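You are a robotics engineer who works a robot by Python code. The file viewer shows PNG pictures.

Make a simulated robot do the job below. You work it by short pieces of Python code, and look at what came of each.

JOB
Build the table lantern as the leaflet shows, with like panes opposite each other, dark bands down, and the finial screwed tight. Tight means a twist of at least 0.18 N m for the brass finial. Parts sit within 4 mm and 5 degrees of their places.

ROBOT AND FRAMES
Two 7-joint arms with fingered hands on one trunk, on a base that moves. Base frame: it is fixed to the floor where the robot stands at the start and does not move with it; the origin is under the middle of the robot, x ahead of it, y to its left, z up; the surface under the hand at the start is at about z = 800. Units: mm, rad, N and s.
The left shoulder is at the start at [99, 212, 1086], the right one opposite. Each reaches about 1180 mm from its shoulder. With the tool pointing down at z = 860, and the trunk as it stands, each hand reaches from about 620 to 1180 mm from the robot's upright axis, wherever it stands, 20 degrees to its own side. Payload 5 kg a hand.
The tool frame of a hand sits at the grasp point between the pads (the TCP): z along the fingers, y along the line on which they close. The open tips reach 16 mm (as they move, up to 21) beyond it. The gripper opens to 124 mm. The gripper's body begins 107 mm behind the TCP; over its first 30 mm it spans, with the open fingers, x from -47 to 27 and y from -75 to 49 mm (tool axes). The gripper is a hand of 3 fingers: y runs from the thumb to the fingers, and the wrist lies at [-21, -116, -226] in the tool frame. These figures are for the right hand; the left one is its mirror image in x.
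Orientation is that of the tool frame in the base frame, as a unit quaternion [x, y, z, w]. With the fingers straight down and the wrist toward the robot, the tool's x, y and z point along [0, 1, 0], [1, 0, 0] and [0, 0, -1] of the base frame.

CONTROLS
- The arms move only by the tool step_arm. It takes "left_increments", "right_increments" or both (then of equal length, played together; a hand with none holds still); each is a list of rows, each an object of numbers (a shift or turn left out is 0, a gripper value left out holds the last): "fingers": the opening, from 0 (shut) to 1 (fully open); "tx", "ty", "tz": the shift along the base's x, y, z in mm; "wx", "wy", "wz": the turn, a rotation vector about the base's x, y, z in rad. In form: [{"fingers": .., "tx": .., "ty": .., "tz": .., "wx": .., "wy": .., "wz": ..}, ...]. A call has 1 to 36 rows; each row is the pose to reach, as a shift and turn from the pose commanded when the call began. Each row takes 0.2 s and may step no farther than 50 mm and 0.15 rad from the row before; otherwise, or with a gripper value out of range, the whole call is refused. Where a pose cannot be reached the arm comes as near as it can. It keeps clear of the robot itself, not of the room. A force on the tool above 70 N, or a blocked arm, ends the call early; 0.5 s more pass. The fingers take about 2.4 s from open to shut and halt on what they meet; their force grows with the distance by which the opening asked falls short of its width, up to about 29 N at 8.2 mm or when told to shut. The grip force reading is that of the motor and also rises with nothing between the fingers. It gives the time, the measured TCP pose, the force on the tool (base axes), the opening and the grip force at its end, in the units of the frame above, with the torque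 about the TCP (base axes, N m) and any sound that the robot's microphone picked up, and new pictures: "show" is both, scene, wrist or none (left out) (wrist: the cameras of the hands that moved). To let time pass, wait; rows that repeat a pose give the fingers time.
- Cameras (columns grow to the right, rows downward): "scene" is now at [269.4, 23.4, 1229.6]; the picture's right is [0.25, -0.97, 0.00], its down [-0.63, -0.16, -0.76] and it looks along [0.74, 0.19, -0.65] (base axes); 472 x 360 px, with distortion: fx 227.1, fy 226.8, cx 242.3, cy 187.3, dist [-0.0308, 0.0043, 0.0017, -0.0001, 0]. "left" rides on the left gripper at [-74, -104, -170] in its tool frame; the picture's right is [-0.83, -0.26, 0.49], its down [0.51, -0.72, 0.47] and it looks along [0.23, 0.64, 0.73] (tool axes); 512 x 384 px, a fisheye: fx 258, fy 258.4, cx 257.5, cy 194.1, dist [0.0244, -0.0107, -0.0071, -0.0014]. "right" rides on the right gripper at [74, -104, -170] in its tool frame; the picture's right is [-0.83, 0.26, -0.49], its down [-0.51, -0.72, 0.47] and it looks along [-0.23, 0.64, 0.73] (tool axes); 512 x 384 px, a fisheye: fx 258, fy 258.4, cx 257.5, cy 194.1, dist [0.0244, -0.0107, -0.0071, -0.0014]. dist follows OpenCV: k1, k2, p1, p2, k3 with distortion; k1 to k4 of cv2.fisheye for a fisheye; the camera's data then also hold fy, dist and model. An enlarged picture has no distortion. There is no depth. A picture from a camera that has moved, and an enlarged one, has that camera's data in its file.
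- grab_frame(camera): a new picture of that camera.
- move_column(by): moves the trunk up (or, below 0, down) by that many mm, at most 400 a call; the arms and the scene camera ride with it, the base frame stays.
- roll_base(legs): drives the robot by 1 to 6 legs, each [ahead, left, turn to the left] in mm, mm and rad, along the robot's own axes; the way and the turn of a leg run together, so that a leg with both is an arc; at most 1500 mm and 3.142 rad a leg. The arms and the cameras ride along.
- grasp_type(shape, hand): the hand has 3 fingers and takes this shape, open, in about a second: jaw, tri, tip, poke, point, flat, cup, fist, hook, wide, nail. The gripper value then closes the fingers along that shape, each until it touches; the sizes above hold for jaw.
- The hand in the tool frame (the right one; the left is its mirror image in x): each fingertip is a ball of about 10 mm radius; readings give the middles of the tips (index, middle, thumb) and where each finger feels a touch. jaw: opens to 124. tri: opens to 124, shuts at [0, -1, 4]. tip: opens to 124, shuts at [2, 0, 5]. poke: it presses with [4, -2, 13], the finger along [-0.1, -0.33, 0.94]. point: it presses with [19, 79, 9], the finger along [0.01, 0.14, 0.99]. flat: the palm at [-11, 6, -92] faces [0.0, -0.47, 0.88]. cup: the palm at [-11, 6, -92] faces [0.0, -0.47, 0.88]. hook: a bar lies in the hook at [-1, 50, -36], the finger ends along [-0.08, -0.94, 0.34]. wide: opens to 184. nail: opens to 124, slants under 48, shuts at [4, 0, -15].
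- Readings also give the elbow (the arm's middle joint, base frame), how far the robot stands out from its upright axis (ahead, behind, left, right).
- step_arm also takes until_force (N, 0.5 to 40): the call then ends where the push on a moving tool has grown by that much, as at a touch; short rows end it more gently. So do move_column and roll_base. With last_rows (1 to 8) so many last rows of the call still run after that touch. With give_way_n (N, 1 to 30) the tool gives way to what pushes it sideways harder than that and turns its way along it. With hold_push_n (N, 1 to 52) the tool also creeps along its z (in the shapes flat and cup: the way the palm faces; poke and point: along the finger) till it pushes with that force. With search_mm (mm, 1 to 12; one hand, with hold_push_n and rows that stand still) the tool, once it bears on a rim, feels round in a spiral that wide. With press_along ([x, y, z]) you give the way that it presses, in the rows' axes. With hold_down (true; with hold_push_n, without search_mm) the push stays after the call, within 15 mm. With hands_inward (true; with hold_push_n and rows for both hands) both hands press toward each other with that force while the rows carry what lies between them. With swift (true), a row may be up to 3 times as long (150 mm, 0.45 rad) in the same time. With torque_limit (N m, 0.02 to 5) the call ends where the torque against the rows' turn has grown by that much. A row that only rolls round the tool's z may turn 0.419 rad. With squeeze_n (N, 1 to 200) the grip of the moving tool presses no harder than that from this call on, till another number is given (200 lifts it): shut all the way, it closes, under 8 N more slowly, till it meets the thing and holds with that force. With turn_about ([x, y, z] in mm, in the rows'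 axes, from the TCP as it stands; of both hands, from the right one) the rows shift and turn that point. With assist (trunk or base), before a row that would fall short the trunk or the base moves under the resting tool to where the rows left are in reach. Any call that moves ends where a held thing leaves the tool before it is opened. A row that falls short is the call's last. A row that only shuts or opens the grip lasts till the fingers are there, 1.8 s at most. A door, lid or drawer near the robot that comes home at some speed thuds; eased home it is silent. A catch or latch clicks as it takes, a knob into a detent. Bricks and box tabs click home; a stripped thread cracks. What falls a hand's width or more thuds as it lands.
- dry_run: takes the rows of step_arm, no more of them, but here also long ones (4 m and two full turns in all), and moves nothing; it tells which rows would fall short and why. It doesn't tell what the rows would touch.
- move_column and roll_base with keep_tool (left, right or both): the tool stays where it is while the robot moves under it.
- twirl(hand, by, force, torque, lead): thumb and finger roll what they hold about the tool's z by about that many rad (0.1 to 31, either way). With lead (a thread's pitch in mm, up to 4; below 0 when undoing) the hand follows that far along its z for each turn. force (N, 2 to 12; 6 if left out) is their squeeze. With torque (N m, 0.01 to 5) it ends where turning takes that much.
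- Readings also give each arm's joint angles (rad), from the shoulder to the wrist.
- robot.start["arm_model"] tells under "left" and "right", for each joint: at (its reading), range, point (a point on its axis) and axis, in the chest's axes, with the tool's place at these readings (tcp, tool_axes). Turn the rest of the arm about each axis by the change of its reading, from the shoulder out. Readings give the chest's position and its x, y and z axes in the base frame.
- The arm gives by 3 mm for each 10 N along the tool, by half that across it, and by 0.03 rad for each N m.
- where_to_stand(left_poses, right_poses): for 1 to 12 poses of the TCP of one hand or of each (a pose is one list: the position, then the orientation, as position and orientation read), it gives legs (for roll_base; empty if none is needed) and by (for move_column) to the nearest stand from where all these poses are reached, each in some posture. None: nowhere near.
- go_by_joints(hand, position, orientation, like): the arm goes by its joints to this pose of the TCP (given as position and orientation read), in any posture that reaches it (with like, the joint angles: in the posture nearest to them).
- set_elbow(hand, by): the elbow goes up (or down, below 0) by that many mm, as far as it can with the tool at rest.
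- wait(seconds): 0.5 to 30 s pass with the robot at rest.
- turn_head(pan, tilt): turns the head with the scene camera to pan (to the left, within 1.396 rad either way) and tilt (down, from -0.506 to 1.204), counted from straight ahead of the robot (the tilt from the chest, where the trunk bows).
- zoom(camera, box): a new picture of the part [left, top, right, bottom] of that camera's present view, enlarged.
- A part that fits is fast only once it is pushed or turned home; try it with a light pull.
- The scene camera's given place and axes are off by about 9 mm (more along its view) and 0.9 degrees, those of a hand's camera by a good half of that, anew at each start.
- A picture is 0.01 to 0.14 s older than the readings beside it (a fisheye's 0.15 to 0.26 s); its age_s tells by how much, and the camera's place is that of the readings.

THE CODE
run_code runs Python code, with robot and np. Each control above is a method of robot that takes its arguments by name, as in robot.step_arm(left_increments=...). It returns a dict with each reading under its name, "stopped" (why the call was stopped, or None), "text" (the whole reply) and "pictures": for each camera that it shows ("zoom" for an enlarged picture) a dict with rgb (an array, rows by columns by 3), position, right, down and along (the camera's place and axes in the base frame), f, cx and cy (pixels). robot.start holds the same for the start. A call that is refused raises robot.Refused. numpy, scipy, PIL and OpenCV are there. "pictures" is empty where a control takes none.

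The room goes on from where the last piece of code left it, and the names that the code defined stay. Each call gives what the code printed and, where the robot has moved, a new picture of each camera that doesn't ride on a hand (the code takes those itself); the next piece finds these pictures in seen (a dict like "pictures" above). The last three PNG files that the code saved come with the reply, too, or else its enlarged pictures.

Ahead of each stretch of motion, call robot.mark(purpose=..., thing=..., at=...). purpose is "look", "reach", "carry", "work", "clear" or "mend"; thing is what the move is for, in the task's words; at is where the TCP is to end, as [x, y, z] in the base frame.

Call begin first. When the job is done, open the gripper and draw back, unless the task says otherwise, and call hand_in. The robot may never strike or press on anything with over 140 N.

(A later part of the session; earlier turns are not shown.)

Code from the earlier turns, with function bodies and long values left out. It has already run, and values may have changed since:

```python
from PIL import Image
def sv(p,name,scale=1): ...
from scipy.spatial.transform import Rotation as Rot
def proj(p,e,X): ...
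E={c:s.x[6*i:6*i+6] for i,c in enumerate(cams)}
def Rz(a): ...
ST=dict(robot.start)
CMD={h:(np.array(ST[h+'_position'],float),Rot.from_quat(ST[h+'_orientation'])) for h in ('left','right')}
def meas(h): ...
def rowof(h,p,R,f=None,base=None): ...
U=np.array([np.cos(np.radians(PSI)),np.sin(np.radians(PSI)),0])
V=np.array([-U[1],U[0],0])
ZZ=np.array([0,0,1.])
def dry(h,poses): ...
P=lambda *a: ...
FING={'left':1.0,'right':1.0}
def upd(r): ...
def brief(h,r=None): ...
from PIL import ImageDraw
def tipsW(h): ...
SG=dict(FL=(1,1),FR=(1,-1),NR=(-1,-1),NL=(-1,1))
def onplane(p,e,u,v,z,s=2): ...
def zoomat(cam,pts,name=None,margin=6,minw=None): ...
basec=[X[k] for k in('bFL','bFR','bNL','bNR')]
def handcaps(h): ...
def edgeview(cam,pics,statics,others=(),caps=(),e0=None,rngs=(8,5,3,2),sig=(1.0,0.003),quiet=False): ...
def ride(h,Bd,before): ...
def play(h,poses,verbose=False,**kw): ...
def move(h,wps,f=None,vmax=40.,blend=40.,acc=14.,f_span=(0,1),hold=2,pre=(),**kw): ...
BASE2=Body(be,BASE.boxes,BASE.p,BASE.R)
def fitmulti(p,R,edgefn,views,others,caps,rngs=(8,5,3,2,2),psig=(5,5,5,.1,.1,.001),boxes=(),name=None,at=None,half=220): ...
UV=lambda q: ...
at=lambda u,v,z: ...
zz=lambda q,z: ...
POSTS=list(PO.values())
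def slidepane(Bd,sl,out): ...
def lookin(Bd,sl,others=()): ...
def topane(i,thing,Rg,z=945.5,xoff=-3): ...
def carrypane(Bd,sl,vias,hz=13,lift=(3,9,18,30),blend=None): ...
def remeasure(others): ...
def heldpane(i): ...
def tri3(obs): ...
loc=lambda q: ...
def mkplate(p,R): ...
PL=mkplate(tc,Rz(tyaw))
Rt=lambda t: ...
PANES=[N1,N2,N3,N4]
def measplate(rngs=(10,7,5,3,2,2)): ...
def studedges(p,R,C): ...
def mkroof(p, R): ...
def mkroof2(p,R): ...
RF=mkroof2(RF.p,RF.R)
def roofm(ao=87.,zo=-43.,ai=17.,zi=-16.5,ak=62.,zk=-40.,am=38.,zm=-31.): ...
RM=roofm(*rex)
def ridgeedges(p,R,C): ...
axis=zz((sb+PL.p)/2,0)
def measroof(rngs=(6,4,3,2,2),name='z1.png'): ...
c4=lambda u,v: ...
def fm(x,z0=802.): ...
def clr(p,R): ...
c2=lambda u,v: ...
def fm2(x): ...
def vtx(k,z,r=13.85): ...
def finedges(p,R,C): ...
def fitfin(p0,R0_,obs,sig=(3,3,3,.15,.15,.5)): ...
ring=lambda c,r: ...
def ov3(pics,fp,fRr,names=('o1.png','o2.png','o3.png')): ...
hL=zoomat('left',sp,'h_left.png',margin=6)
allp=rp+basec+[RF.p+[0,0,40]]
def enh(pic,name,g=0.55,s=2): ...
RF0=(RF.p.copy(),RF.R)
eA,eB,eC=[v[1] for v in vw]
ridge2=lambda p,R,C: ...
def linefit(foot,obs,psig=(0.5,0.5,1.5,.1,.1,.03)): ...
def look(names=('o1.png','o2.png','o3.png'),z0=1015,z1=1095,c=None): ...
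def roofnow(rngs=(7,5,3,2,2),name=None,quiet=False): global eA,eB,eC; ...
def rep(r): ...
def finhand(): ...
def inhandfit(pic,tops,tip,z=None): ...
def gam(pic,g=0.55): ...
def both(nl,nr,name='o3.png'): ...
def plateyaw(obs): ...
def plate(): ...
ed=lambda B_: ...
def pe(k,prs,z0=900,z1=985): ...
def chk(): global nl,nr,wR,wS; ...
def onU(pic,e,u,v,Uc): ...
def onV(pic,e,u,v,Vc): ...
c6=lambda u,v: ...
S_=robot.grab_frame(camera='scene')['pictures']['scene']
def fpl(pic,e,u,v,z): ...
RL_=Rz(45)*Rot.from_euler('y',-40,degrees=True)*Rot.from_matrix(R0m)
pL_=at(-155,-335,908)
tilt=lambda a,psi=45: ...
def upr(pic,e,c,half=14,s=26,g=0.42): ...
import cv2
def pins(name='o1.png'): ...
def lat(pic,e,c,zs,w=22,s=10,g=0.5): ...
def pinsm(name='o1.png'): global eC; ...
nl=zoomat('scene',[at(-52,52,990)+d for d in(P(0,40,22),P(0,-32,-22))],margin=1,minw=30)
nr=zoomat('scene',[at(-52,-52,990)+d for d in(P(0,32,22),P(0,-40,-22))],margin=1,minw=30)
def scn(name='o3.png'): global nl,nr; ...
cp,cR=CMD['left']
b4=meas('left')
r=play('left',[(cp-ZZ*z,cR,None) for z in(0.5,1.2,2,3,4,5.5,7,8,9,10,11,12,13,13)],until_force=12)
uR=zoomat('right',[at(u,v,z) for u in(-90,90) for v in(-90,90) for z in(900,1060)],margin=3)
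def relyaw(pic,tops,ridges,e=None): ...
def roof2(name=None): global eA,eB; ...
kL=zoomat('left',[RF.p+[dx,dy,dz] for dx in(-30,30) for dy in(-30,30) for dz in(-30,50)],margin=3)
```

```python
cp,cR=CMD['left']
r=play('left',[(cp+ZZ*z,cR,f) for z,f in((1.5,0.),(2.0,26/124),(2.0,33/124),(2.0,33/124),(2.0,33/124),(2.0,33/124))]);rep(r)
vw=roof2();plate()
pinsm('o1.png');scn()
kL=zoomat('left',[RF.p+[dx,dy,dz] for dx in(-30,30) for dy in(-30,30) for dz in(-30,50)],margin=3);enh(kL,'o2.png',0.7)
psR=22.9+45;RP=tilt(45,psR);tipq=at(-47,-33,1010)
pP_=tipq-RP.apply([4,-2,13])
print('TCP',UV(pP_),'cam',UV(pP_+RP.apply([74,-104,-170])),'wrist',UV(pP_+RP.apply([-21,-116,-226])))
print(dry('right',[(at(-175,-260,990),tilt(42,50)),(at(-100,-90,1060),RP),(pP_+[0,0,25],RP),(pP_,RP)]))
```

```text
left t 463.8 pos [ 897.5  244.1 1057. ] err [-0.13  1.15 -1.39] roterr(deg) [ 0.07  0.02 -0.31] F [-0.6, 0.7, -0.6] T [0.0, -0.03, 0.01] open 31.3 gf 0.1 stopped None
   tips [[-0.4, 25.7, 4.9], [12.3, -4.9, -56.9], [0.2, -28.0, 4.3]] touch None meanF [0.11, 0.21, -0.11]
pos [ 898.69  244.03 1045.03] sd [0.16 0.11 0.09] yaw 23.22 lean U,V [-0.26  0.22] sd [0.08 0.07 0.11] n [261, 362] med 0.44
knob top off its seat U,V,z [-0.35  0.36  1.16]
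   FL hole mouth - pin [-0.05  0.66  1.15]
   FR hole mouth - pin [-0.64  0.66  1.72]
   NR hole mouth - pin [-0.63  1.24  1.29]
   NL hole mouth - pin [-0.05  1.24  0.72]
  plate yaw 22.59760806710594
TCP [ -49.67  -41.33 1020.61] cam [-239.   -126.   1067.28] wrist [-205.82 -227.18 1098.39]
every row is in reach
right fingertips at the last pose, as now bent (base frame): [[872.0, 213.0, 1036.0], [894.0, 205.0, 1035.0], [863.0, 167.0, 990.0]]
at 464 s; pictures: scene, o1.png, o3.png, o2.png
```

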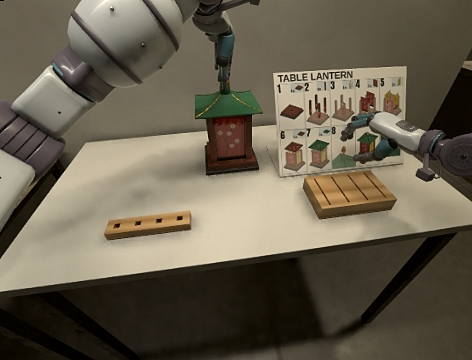

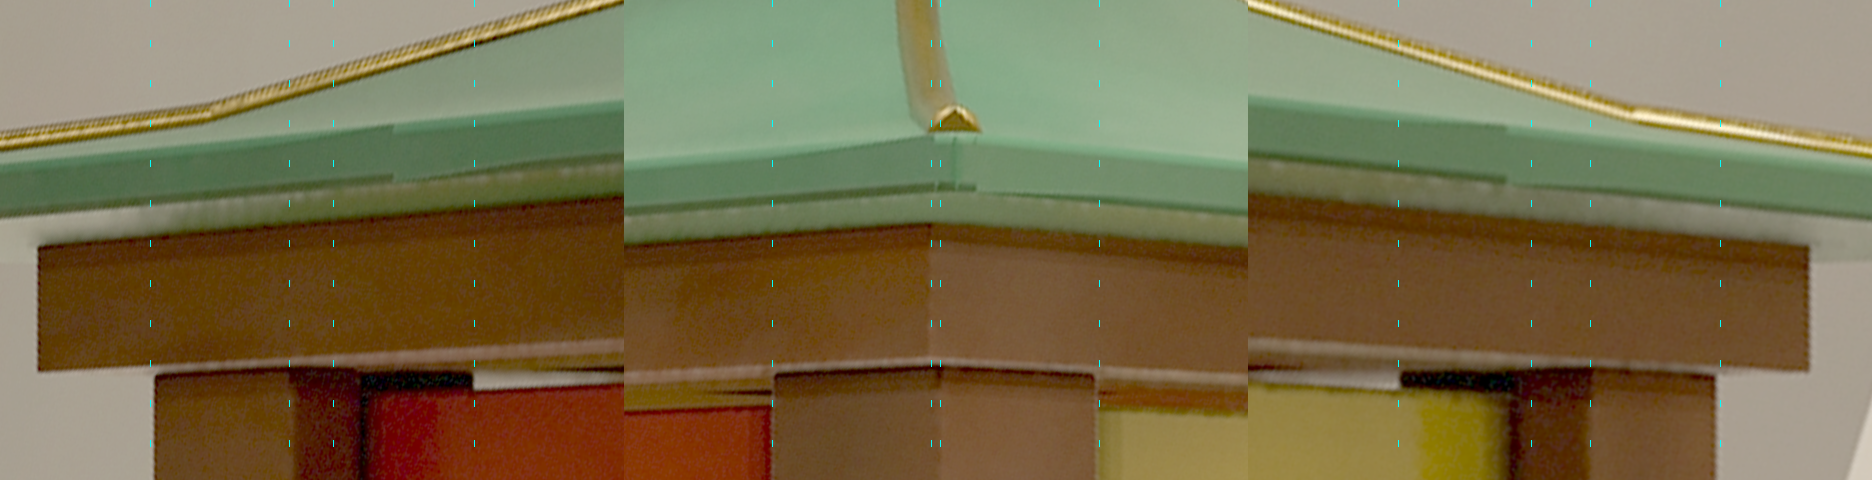

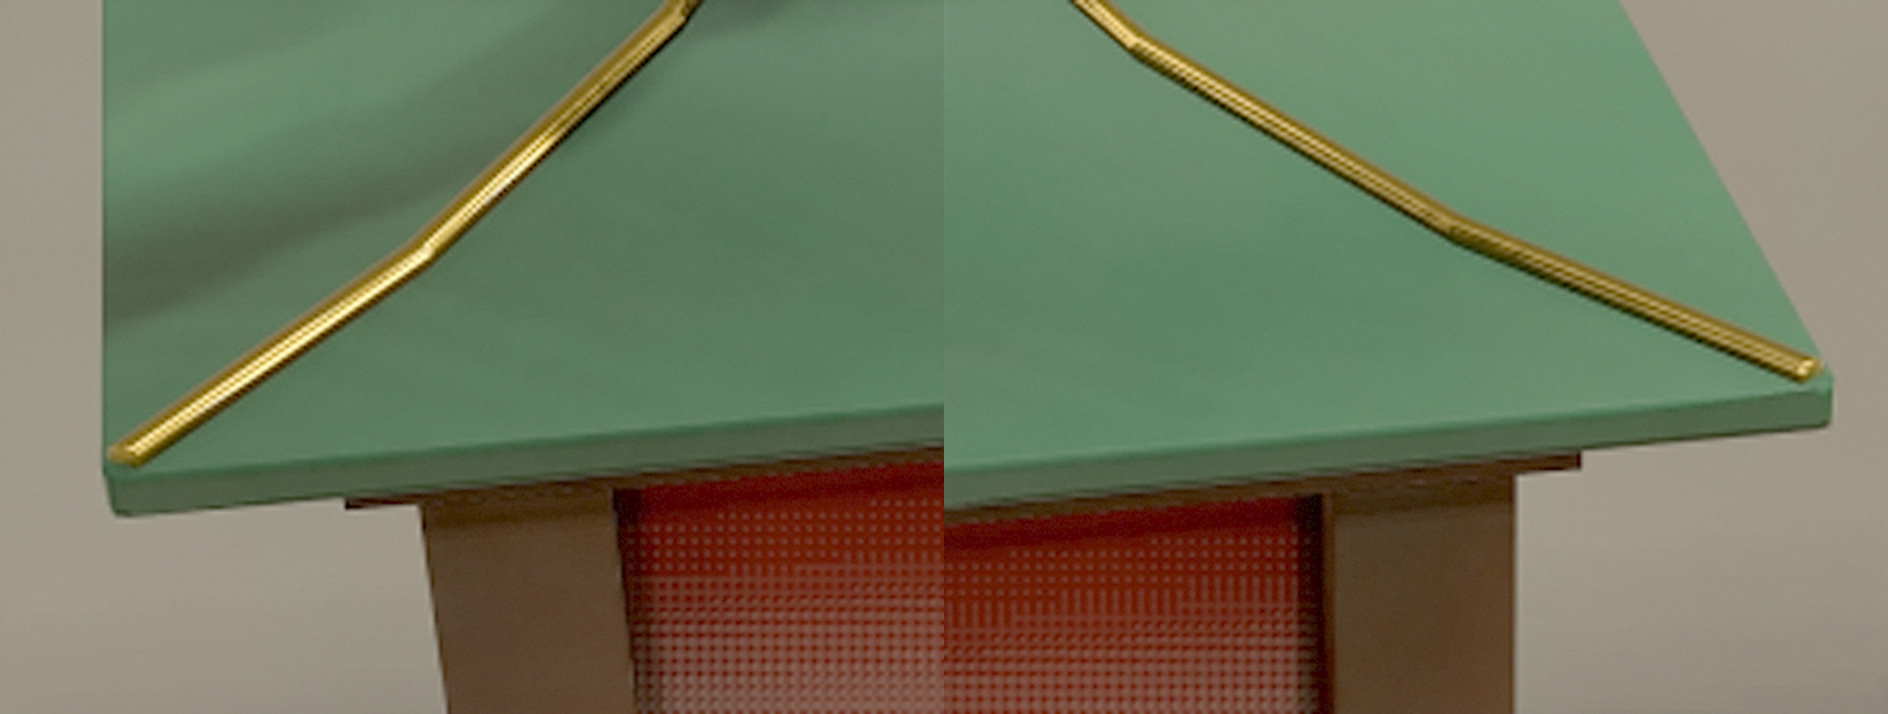

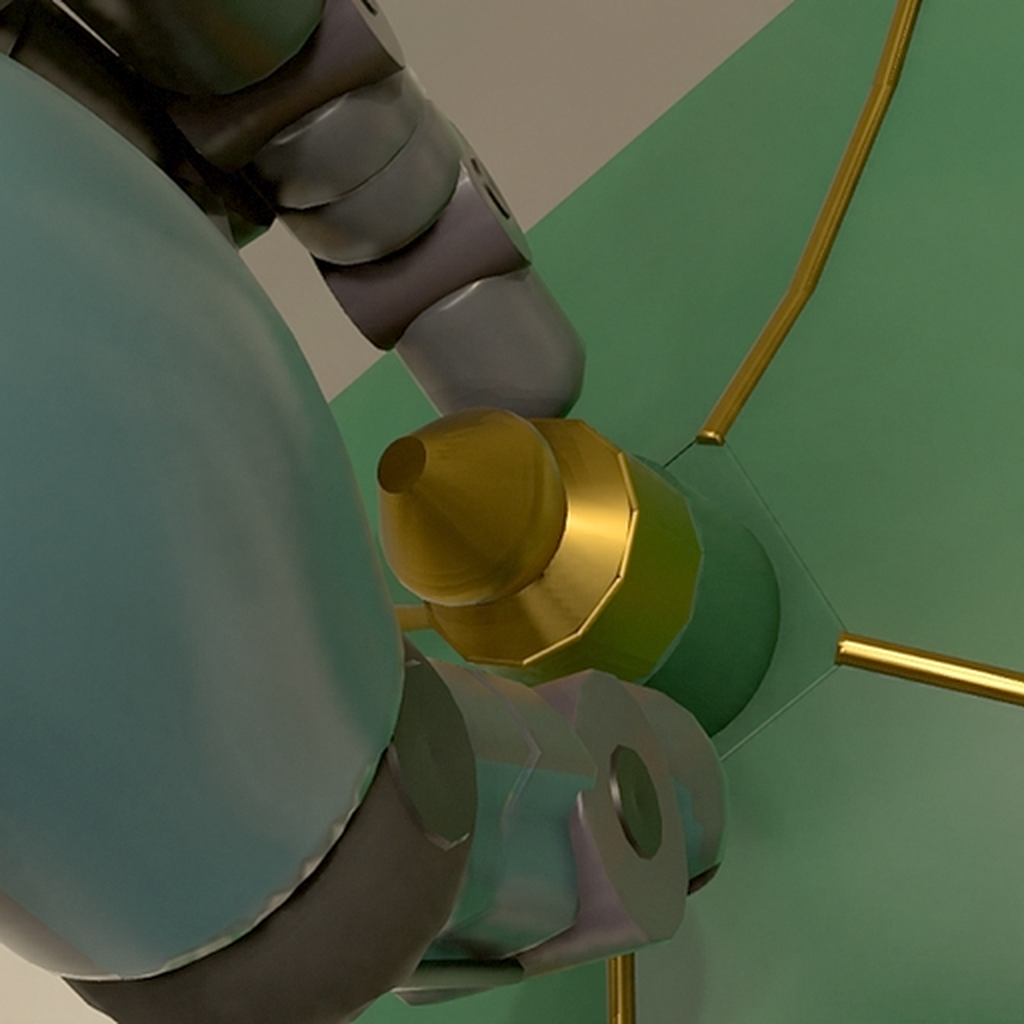

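```python
e0=edgeview('scene',[S_],[BASE2]+POSTS,[RF,PL]+PANES,(),sig=(0.5,0.001),e0=eB)
S5=zoomat('scene',allp,margin=5);e1=edgeview('scene',[S5],[BASE2]+POSTS,[RF,PL]+PANES,(),sig=(0.5,0.001),e0=eB)
def front(pic,e,Uc=-90,s=5):
    vs=np.arange(110,-110,-1/s);zs=np.arange(1030,960,-1/s)
    Q=at(Uc,0,0)+vs[None,:,None]*V+zs[:,None,None]*ZZ
    uv=proj(pic,e,Q.reshape(-1,3)).reshape(len(zs),-1,2).astype(np.float32)
    im=Image.fromarray(cv2.remap(gam(pic,.6)['rgb'],uv[...,0],uv[...,1],cv2.INTER_CUBIC));dr=ImageDraw.Draw(im)
    for x in range(0,len(vs),60): dr.line([(x,(1030-995)*s),(x+12,(1030-995)*s)],fill=(0,255,255))
    return im
M=Image.new('RGB',(1100,700));M.paste(front(S_,e0),(0,0));M.paste(front(S5,e1),(0,350));M.save('o1.png')
T0=[(580,419),(622,452),(638,511),(625,579),(583,636),(524,666)]
y0=relyaw(kL,T0,{'iFR':(711,437),'iNR':(841,650),'mFR':(806,293)},eA)
q2=inhandfit(kL,T0,(402,464))
```

```text
scene view [0.1  0.05 0.03] [-0.01  0.01  0.01] n 338 med px 0.46
scene view [-0.12  0.1   0.42] [-0.02 -0.01 -0.01] n 336 med px 0.48
roof yaw 22.32 finial on roof 3.43
foot [ 898.83  243.19 1045.04] sd [0.09 0.08 0.05] lean x,y [-0.01  0.02] sd [0.11 0.11] yaw -34.5 max 1.4
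foot in hand by the hand camera [-1.26  0.66 13.31]
at 464 s; pictures: o1.png
```

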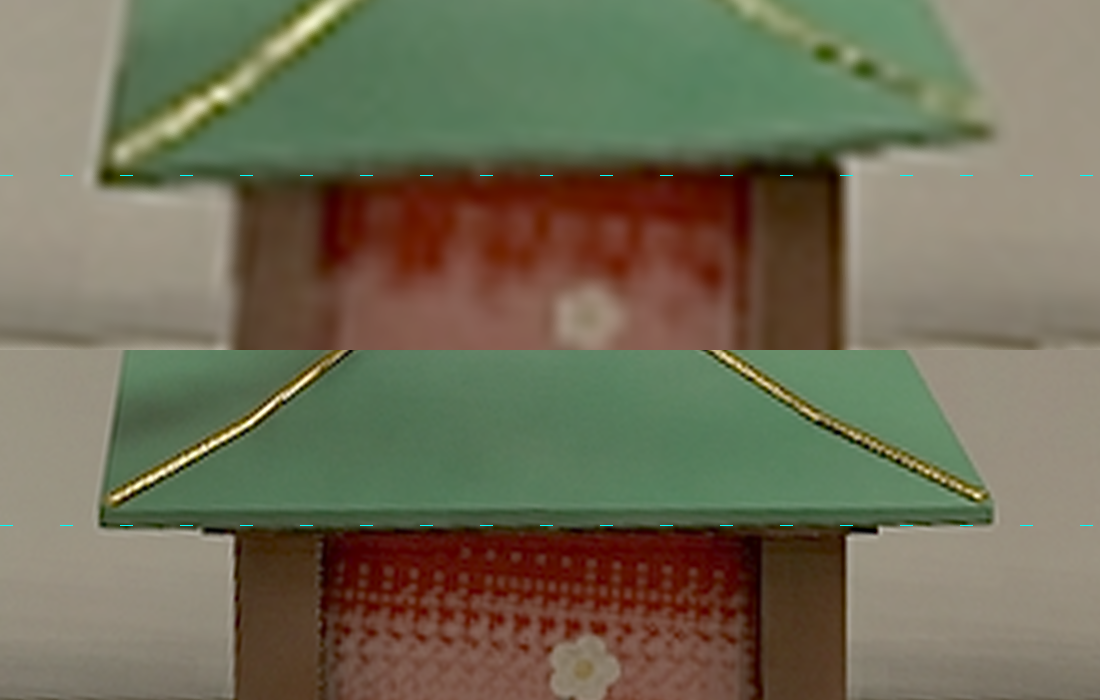

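```python
robot.mark(purpose='reach',thing='roof',at=pP_.tolist())
r=move('right',[(at(-190,-260,985),tilt(42,52)),(at(-170,-165,1045),RP)],vmax=38,blend=50,hold=0)
r=robot.grasp_type(shape='poke',hand='right');upd(r);print(ST['right_fingertips'],ST['right_opening'])
r=move('right',[(pP_-45*(U+V)/2**.5+[0,0,36],RP),(pP_+[0,0,24],RP)],vmax=30,blend=30,hold=3);brief('left')
print([UV(t_) for t_ in tipsW('right')],ST['right_fingertips'])
S5=zoomat('scene',allp+[at(-150,-150,1120)],'o1.png',margin=8)
gR=robot.grab_frame(camera='right')['pictures']['right'];sv(gR,'o2.png',2)
gL=robot.grab_frame(camera='left')['pictures']['left'];sv(gL,'o3.png',2)
```

```text
right t 466.1 pos [ 805.    24.3 1040.7] err [-2.1  -0.75 -4.3 ] roterr(deg) [ 0.06 -0.1  -0.28] F [0.4, -0.4, -0.4] T [-0.01, 0.0, 0.01] open 46.5 gf 0.0 stopped None
[[4.3, 5.4, 5.1], [-13.4, -4.8, -54.2], [13.8, -1.3, -45.5]] 0.0
right t 470.0 pos [ 869.9  187.  1042.7] err [ 0.07  1.2  -1.91] roterr(deg) [0.04 0.03 0.03] F [0.4, -0.2, 0.2] T [-0.01, -0.01, 0.02] open 0.0 gf 0.1 stopped None
left t 470.0 pos [ 897.4  244.2 1057.2] err [-0.23  1.25 -1.19] roterr(deg) [ 0.07  0.02 -0.31] F [-0.3, 0.6, -0.4] T [0.03, 0.0, 0.0] open 31.3 gf 0.0 stopped None
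[array([ -50.23,  -34.56, 1040.58]), array([ -69.37,  -79.93, 1079.23]), array([ -82.56,  -61.86, 1074.37])] [[4.8, 0.8, 3.8], [-13.7, -4.1, -55.8], [8.4, -5.1, -49.9]]
at 470 s; pictures: scene, o1.png, o2.png, o3.png
```

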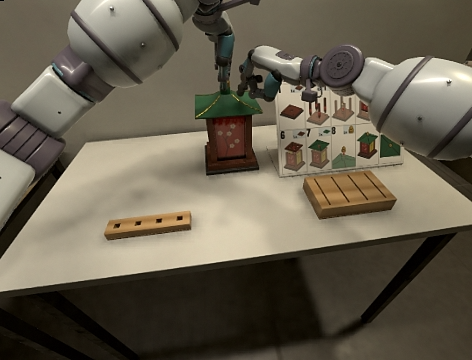

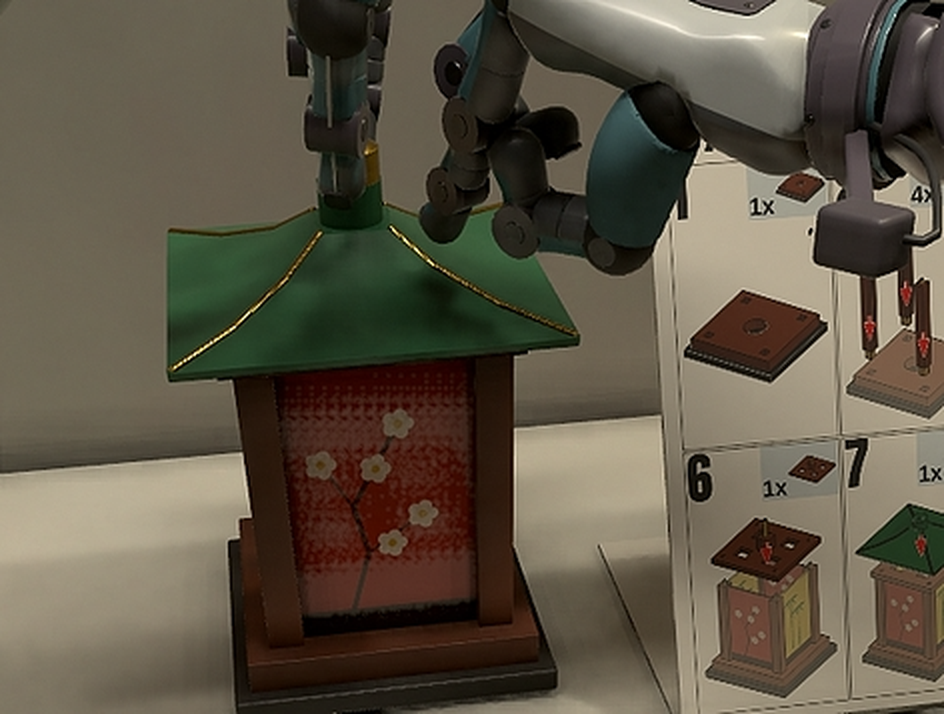

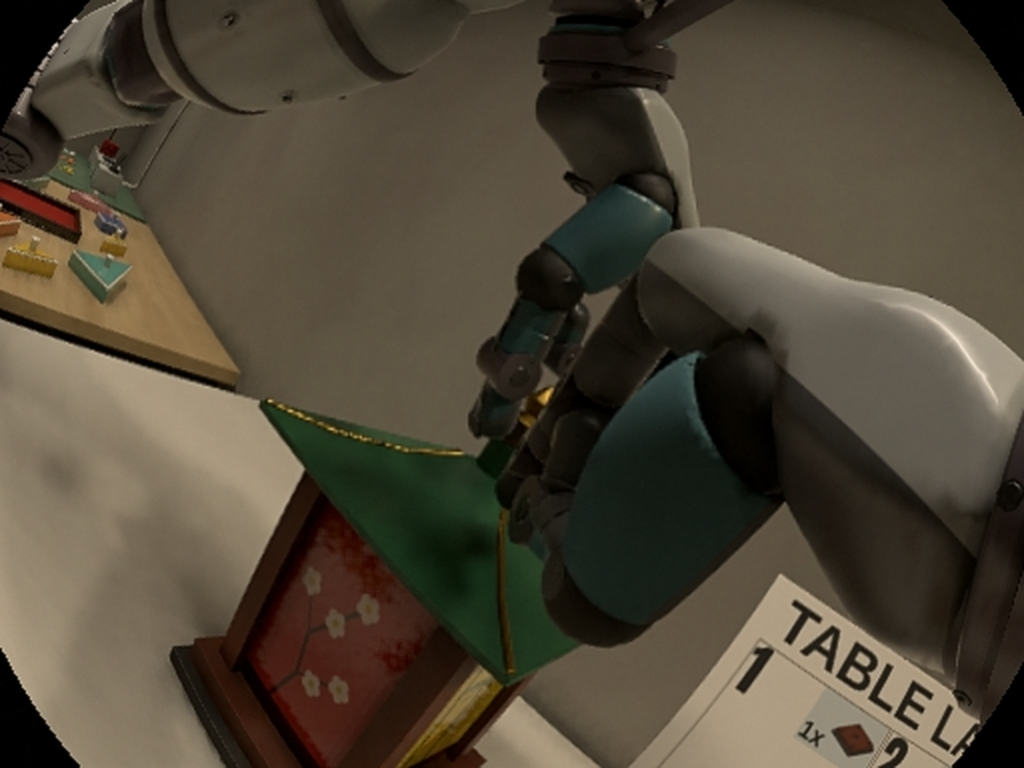

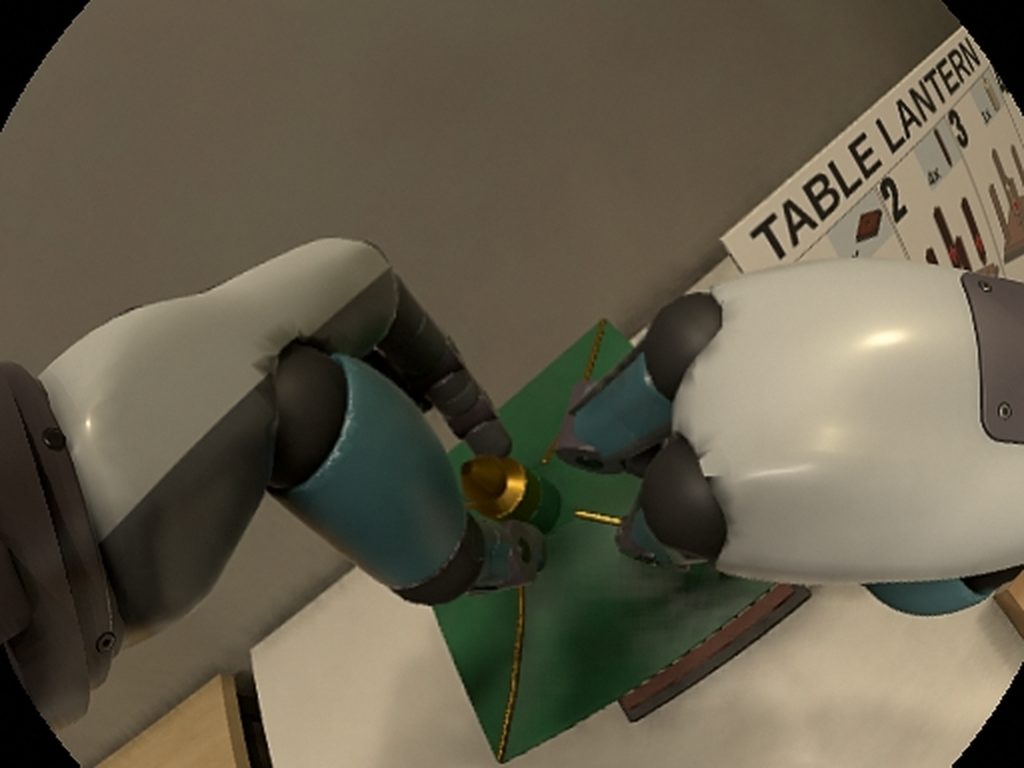

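```python
robot.mark(purpose='work',thing='roof',at=pP_.tolist())
cp,cR=CMD['right']
r=play('right',[(cp-ZZ*z,cR,None) for z in(3,7,11,14,16,18,20,22,24,26,28)],until_force=2.5)
print([UV(t_) for t_ in tipsW('right')],r.get('right_touch'))
if r['stopped']:
    cp,cR=CMD['right']
    r=play('right',[(cp,cR,None)]*6,hold_push_n=18,press_along=[0,0,-1],hold_down=True,verbose=True)
    print([UV(t_) for t_ in tipsW('right')])
S5=zoomat('scene',allp+[at(-150,-150,1120)],'o1.png',margin=8)
vw=roof2()
kL=zoomat('left',[RF.p+[dx,dy,dz] for dx in(-30,30) for dy in(-30,30) for dz in(-30,50)],margin=3);enh(kL,'o2.png',0.7)
```

```text
right t 472.6 pos [ 869.2  183.2 1016.3] err [-0.63 -2.6  -0.31] roterr(deg) [ 0.29 -0.02  0.03] F [-2.1, -2.3, 6.6] T [0.05, 0.01, 0.02] open 0.0 gf 0.1 stopped None
[array([ -52.35,  -37.78, 1014.2 ]), array([ -71.59,  -83.29, 1052.63]), array([ -84.96,  -63.71, 1049.01])] None
pos [ 904.48  248.63 1042.89] sd [0.33 0.23 0.25] yaw 23.0 lean U,V [0.22 1.26] sd [0.24 0.31 0.28] n [175, 77] med 0.56
knob top off its seat U,V,z [ 6.77  2.35 -0.98]
at 475 s; pictures: scene, o1.png, o2.png
```

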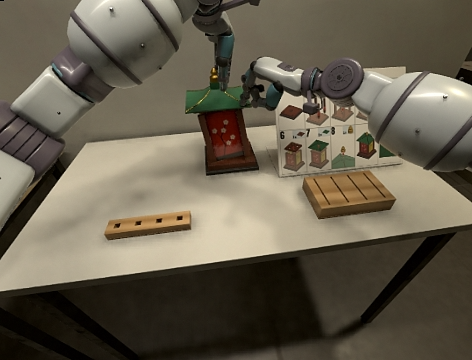

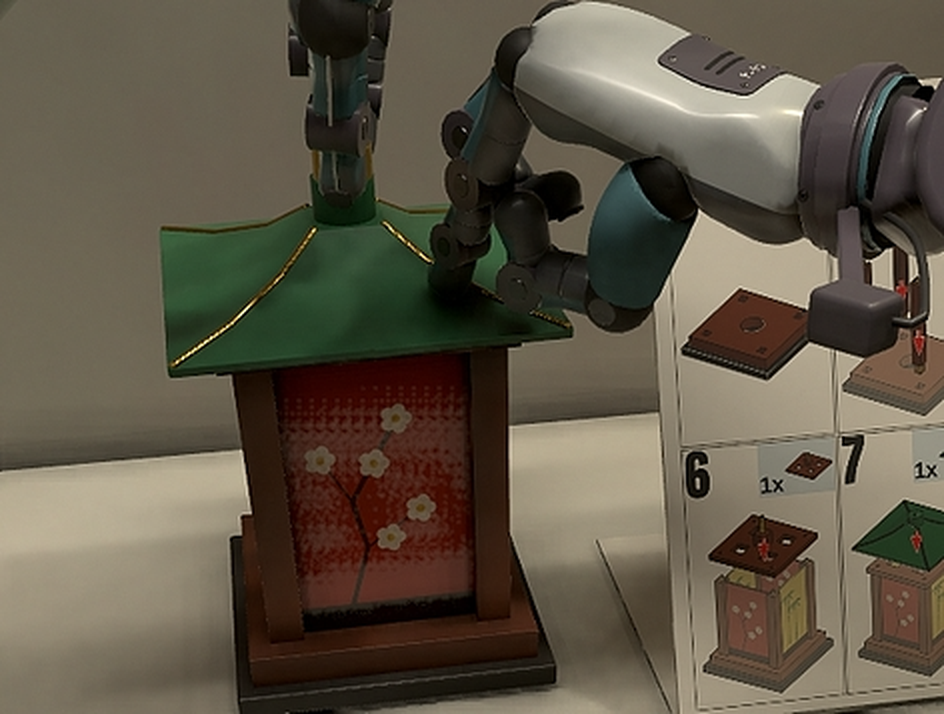

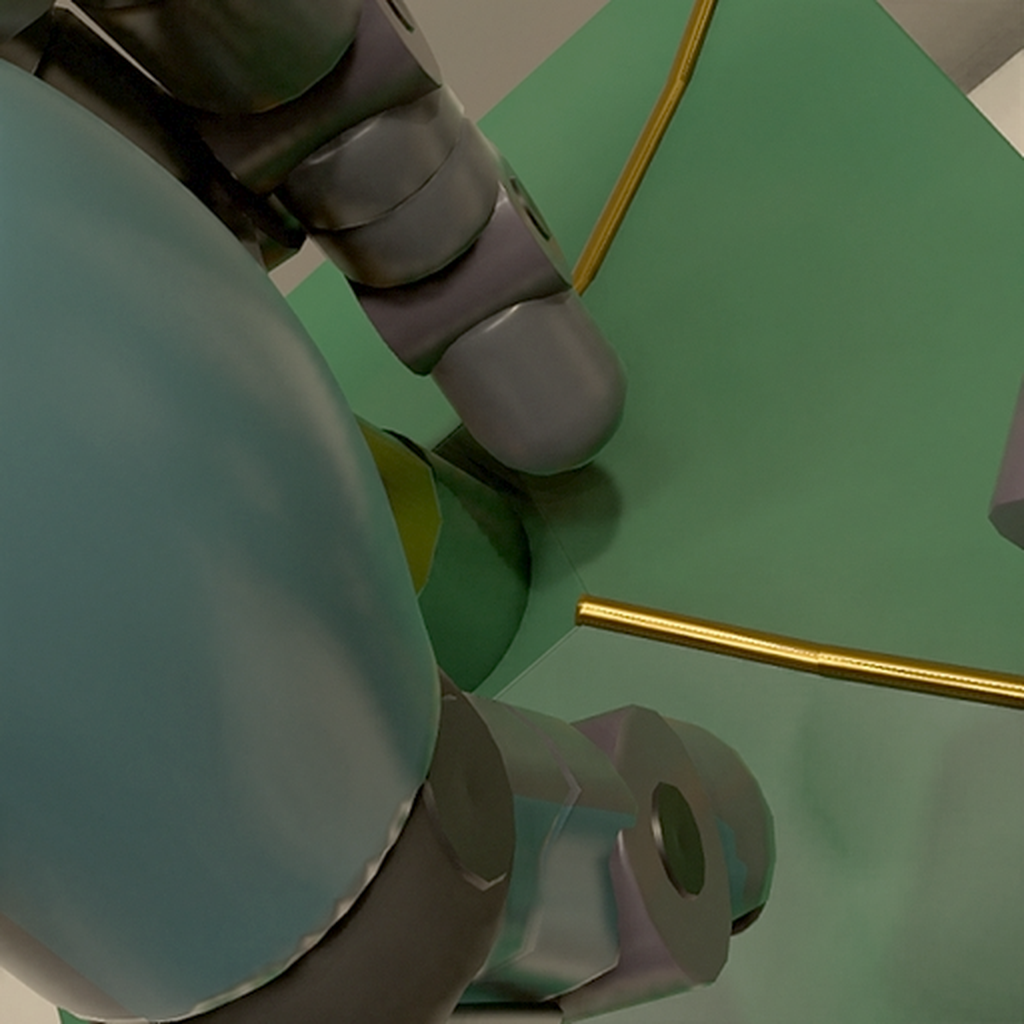

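```python
big=allp+[at(-100,140,1060),at(-150,-150,1100),at(0,0,800)]
S5=zoomat('scene',big,margin=6);enh(S5,'o1.png',0.7)
gR=robot.grab_frame(camera='right')['pictures']['right']
R5=zoomat('right',[at(u,v,z) for u in(-90,90) for v in(-90,130) for z in(810,1060)],margin=4);enh(R5,'o2.png',0.7)
gL=robot.grab_frame(camera='left')['pictures']['left'];sv(gL,'o3.png',2)
```

```text
at 479 s; pictures: o1.png, o2.png, o3.png
```

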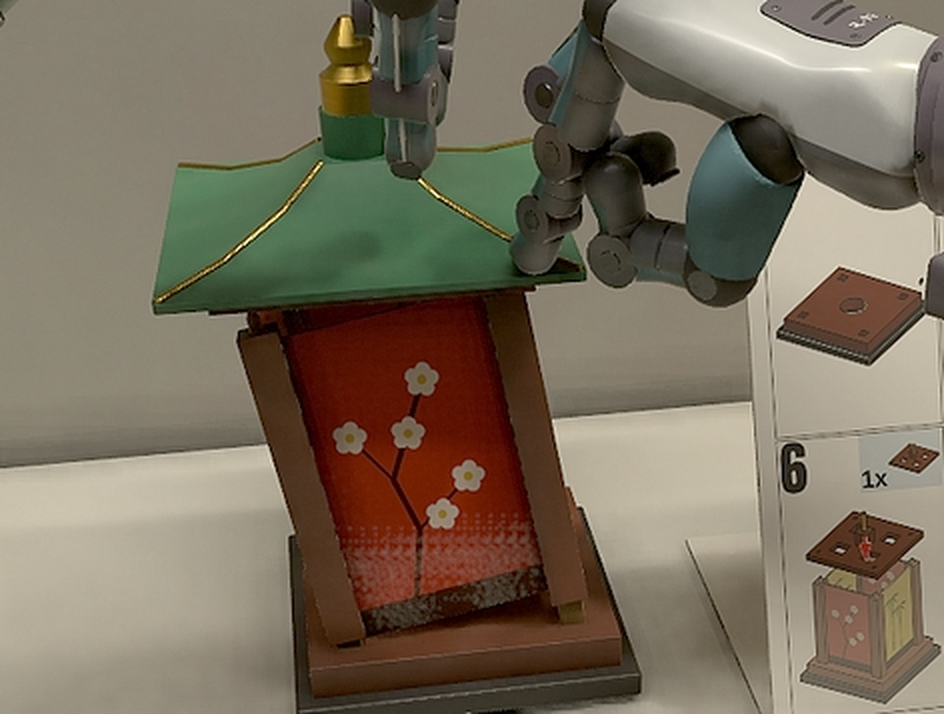

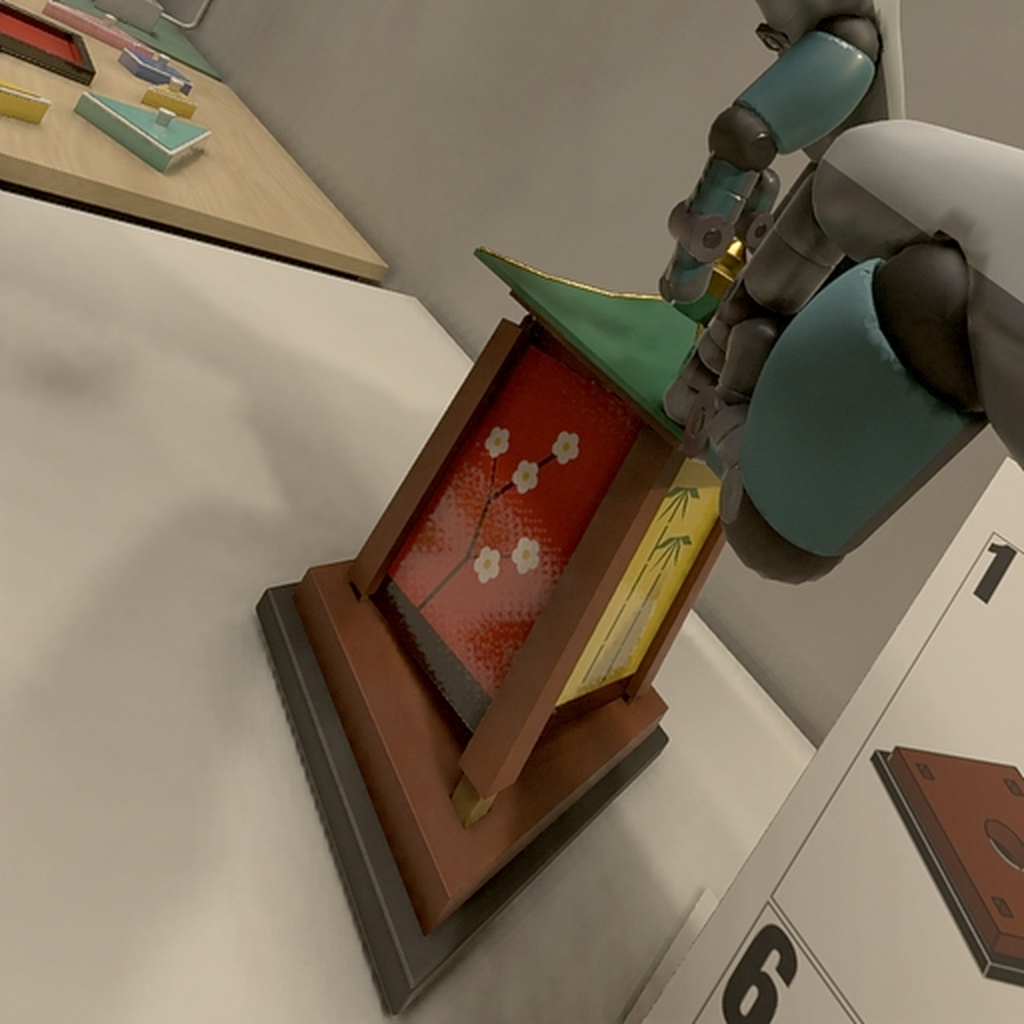

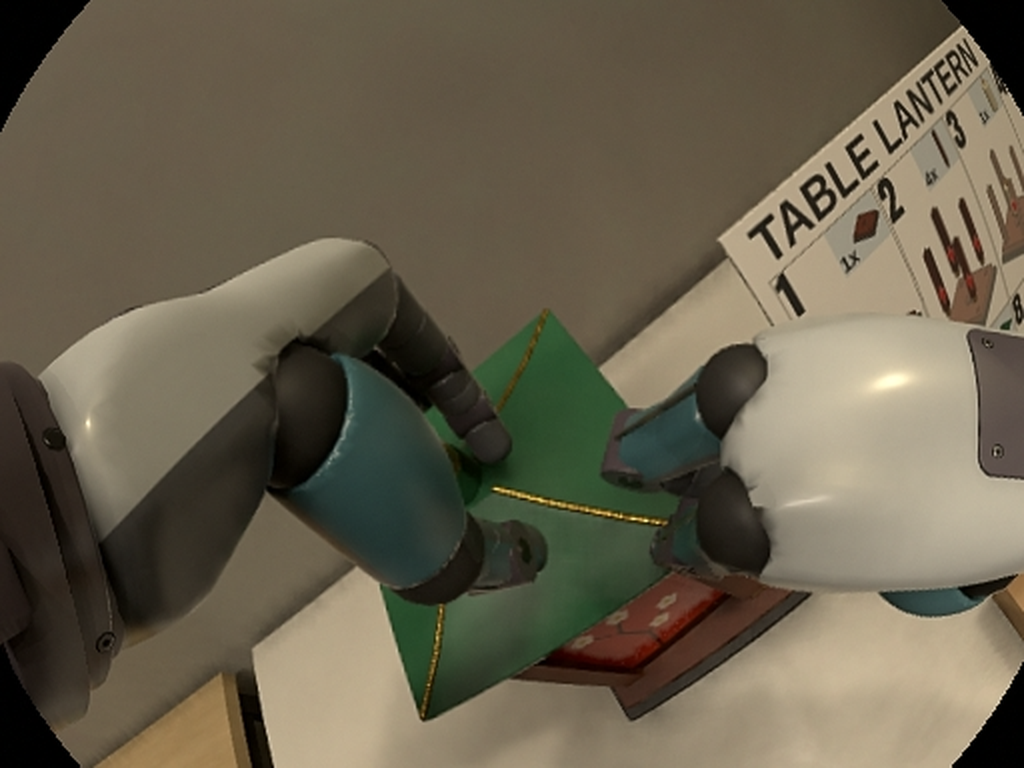

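```python
def play2(L,Rr,**kw):
    r=robot.step_arm(left_increments=[rowof('left',p,R,f) for p,R,f in L],right_increments=[rowof('right',p,R,f) for p,R,f in Rr],**kw);upd(r)
    if r['stopped']: CMD['left']=meas('left');CMD['right']=meas('right')
    else: CMD['left']=(np.array(L[-1][0]),L[-1][1]);CMD['right']=(np.array(Rr[-1][0]),Rr[-1][1])
    if L[-1][2] is not None: FING['left']=L[-1][2]
    if Rr[-1][2] is not None: FING['right']=Rr[-1][2]
    std=('t:','left_','right_','trunk','robot x','stands','chest','head','left joints allow','right joints allow','stopped in')
    ex=[l for l in r['text'].split('\n') if not l.startswith(std) or '_touch' in l]
    if ex: print('\n'.join(ex))
    brief('left');brief('right');return r
robot.mark(purpose='mend',thing='lantern',at=(CMD['right'][0]+[0,0,35]).tolist())
lp,lR=CMD['left'];cp,cR=CMD['right'];bk=-(U+V)/2**.5
r=play2([(lp+ZZ*z,lR,f/124) for z,f in((3,44),(8,54),(14,64),(20,70),(22,70),(22,70),(22,70),(22,70))],
        [(cp+ZZ*z+bk*b,cR,None) for z,b in((3,0),(7,1),(13,3),(21,7),(29,12),(35,16),(35,16),(35,16))])
S5=zoomat('scene',big,margin=6);enh(S5,'o1.png',0.7)
R5=zoomat('right',[at(u,v,z) for u in(-90,90) for v in(-90,130) for z in(810,1060)],margin=4);enh(R5,'o2.png',0.7)
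gL=robot.grab_frame(camera='left')['pictures']['left'];sv(gL,'o3.png',2)
```

```text
left t 481.3 pos [ 898.7  244.1 1079.7] err [ 1.07  1.15 -0.69] roterr(deg) [ 0.   -0.07 -0.15] F [-0.3, -0.3, -0.1] T [0.01, 0.0, 0.0] open 67.9 gf 0.0 stopped None
right t 481.3 pos [ 864.9  172.1 1047.7] err [ 1.09  1.12 -3.91] roterr(deg) [ 0.19 -0.    0.02] F [-0.9, 0.0, -1.2] T [0.02, 0.01, 0.0] open 0.0 gf 0.1 stopped None
at 482 s; pictures: scene, o1.png, o2.png, o3.png
```

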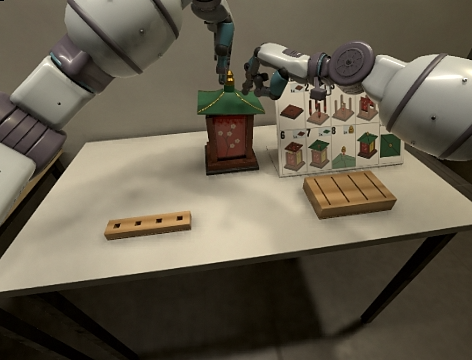

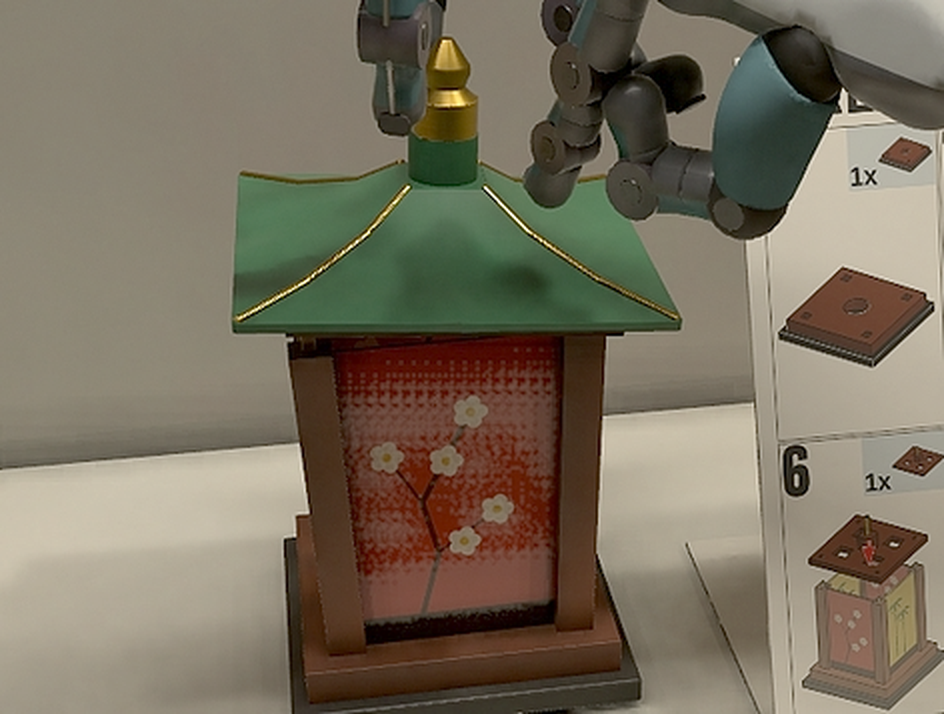

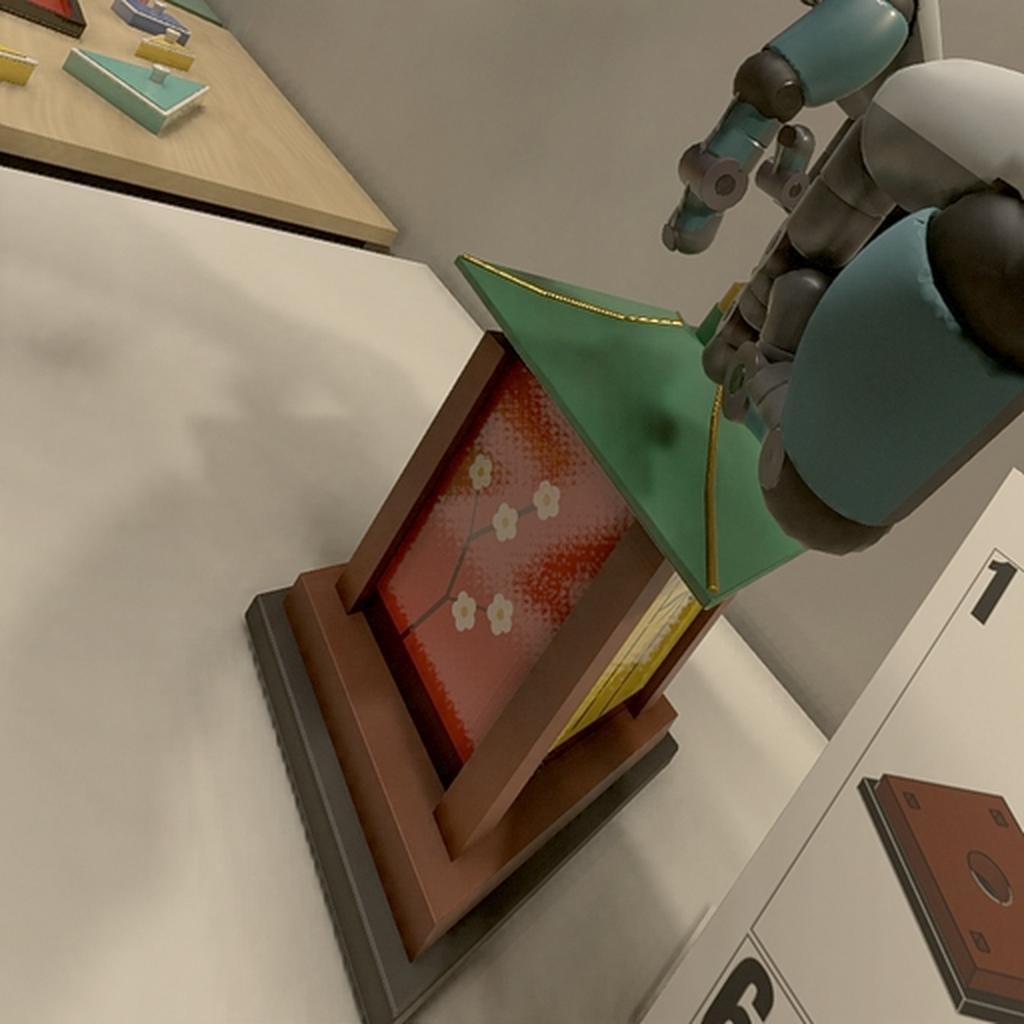

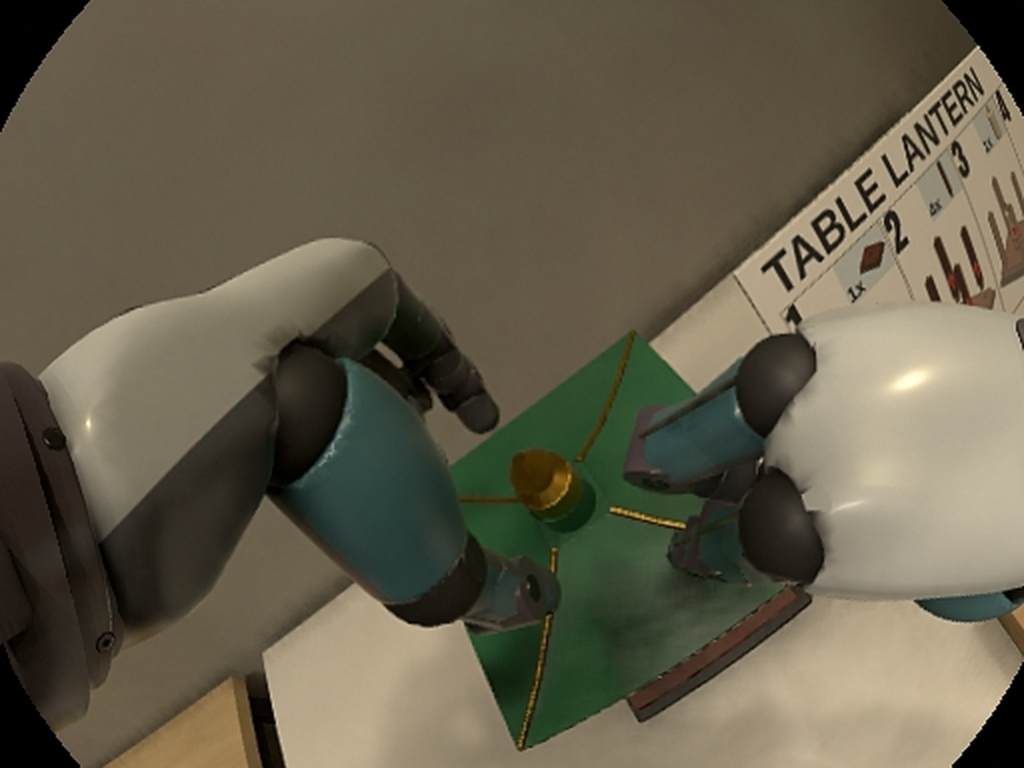

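```python
robot.mark(purpose='look',thing='top plate',at=pL_.tolist())
r=move('right',[(at(-150,-150,1055),RP),(at(-195,-265,985),tilt(42,52)),(pL_,RL_)],vmax=38,blend=50,hold=3)
pinsm('o1.png');scn()
uR=zoomat('right',[at(u,v,z) for u in(-90,90) for v in(-90,90) for z in(820,1060)],margin=3);enh(uR,'o2.png',0.6)
RF.p=RF.p*0+zz(axis+2*U-7*V,1048);RF.R=Rot.from_rotvec(np.radians(4.3)*U)*Rz(23.5)
vw=roof2();plate()
```

```text
right t 485.1 pos [ 886.7 -128.   902.9] err [-0.37 -2.29 -5.1 ] roterr(deg) [ 0.26 -0.06 -0.16] F [0.2, 0.0, -0.3] T [-0.03, -0.02, -0.01] open 0.0 gf 0.0 stopped None
pos [ 904.81  233.39 1049.51] sd [0.13 0.11 0.08] yaw 21.98 lean U,V [-0.16 -4.06] sd [0.08 0.07 0.08] n [276, 368] med 0.45
knob top off its seat U,V,z [  1.14 -11.82   5.63]
   FL hole mouth - pin [ 2.52 -8.48  9.78]
   FR hole mouth - pin [-0.44 -8.18  2.1 ]
   NR hole mouth - pin [-0.4  -5.19  1.84]
   NL hole mouth - pin [ 2.56 -5.5   9.52]
  plate yaw 21.349538616780123
at 485 s; pictures: scene, o1.png, o3.png, o2.png
```

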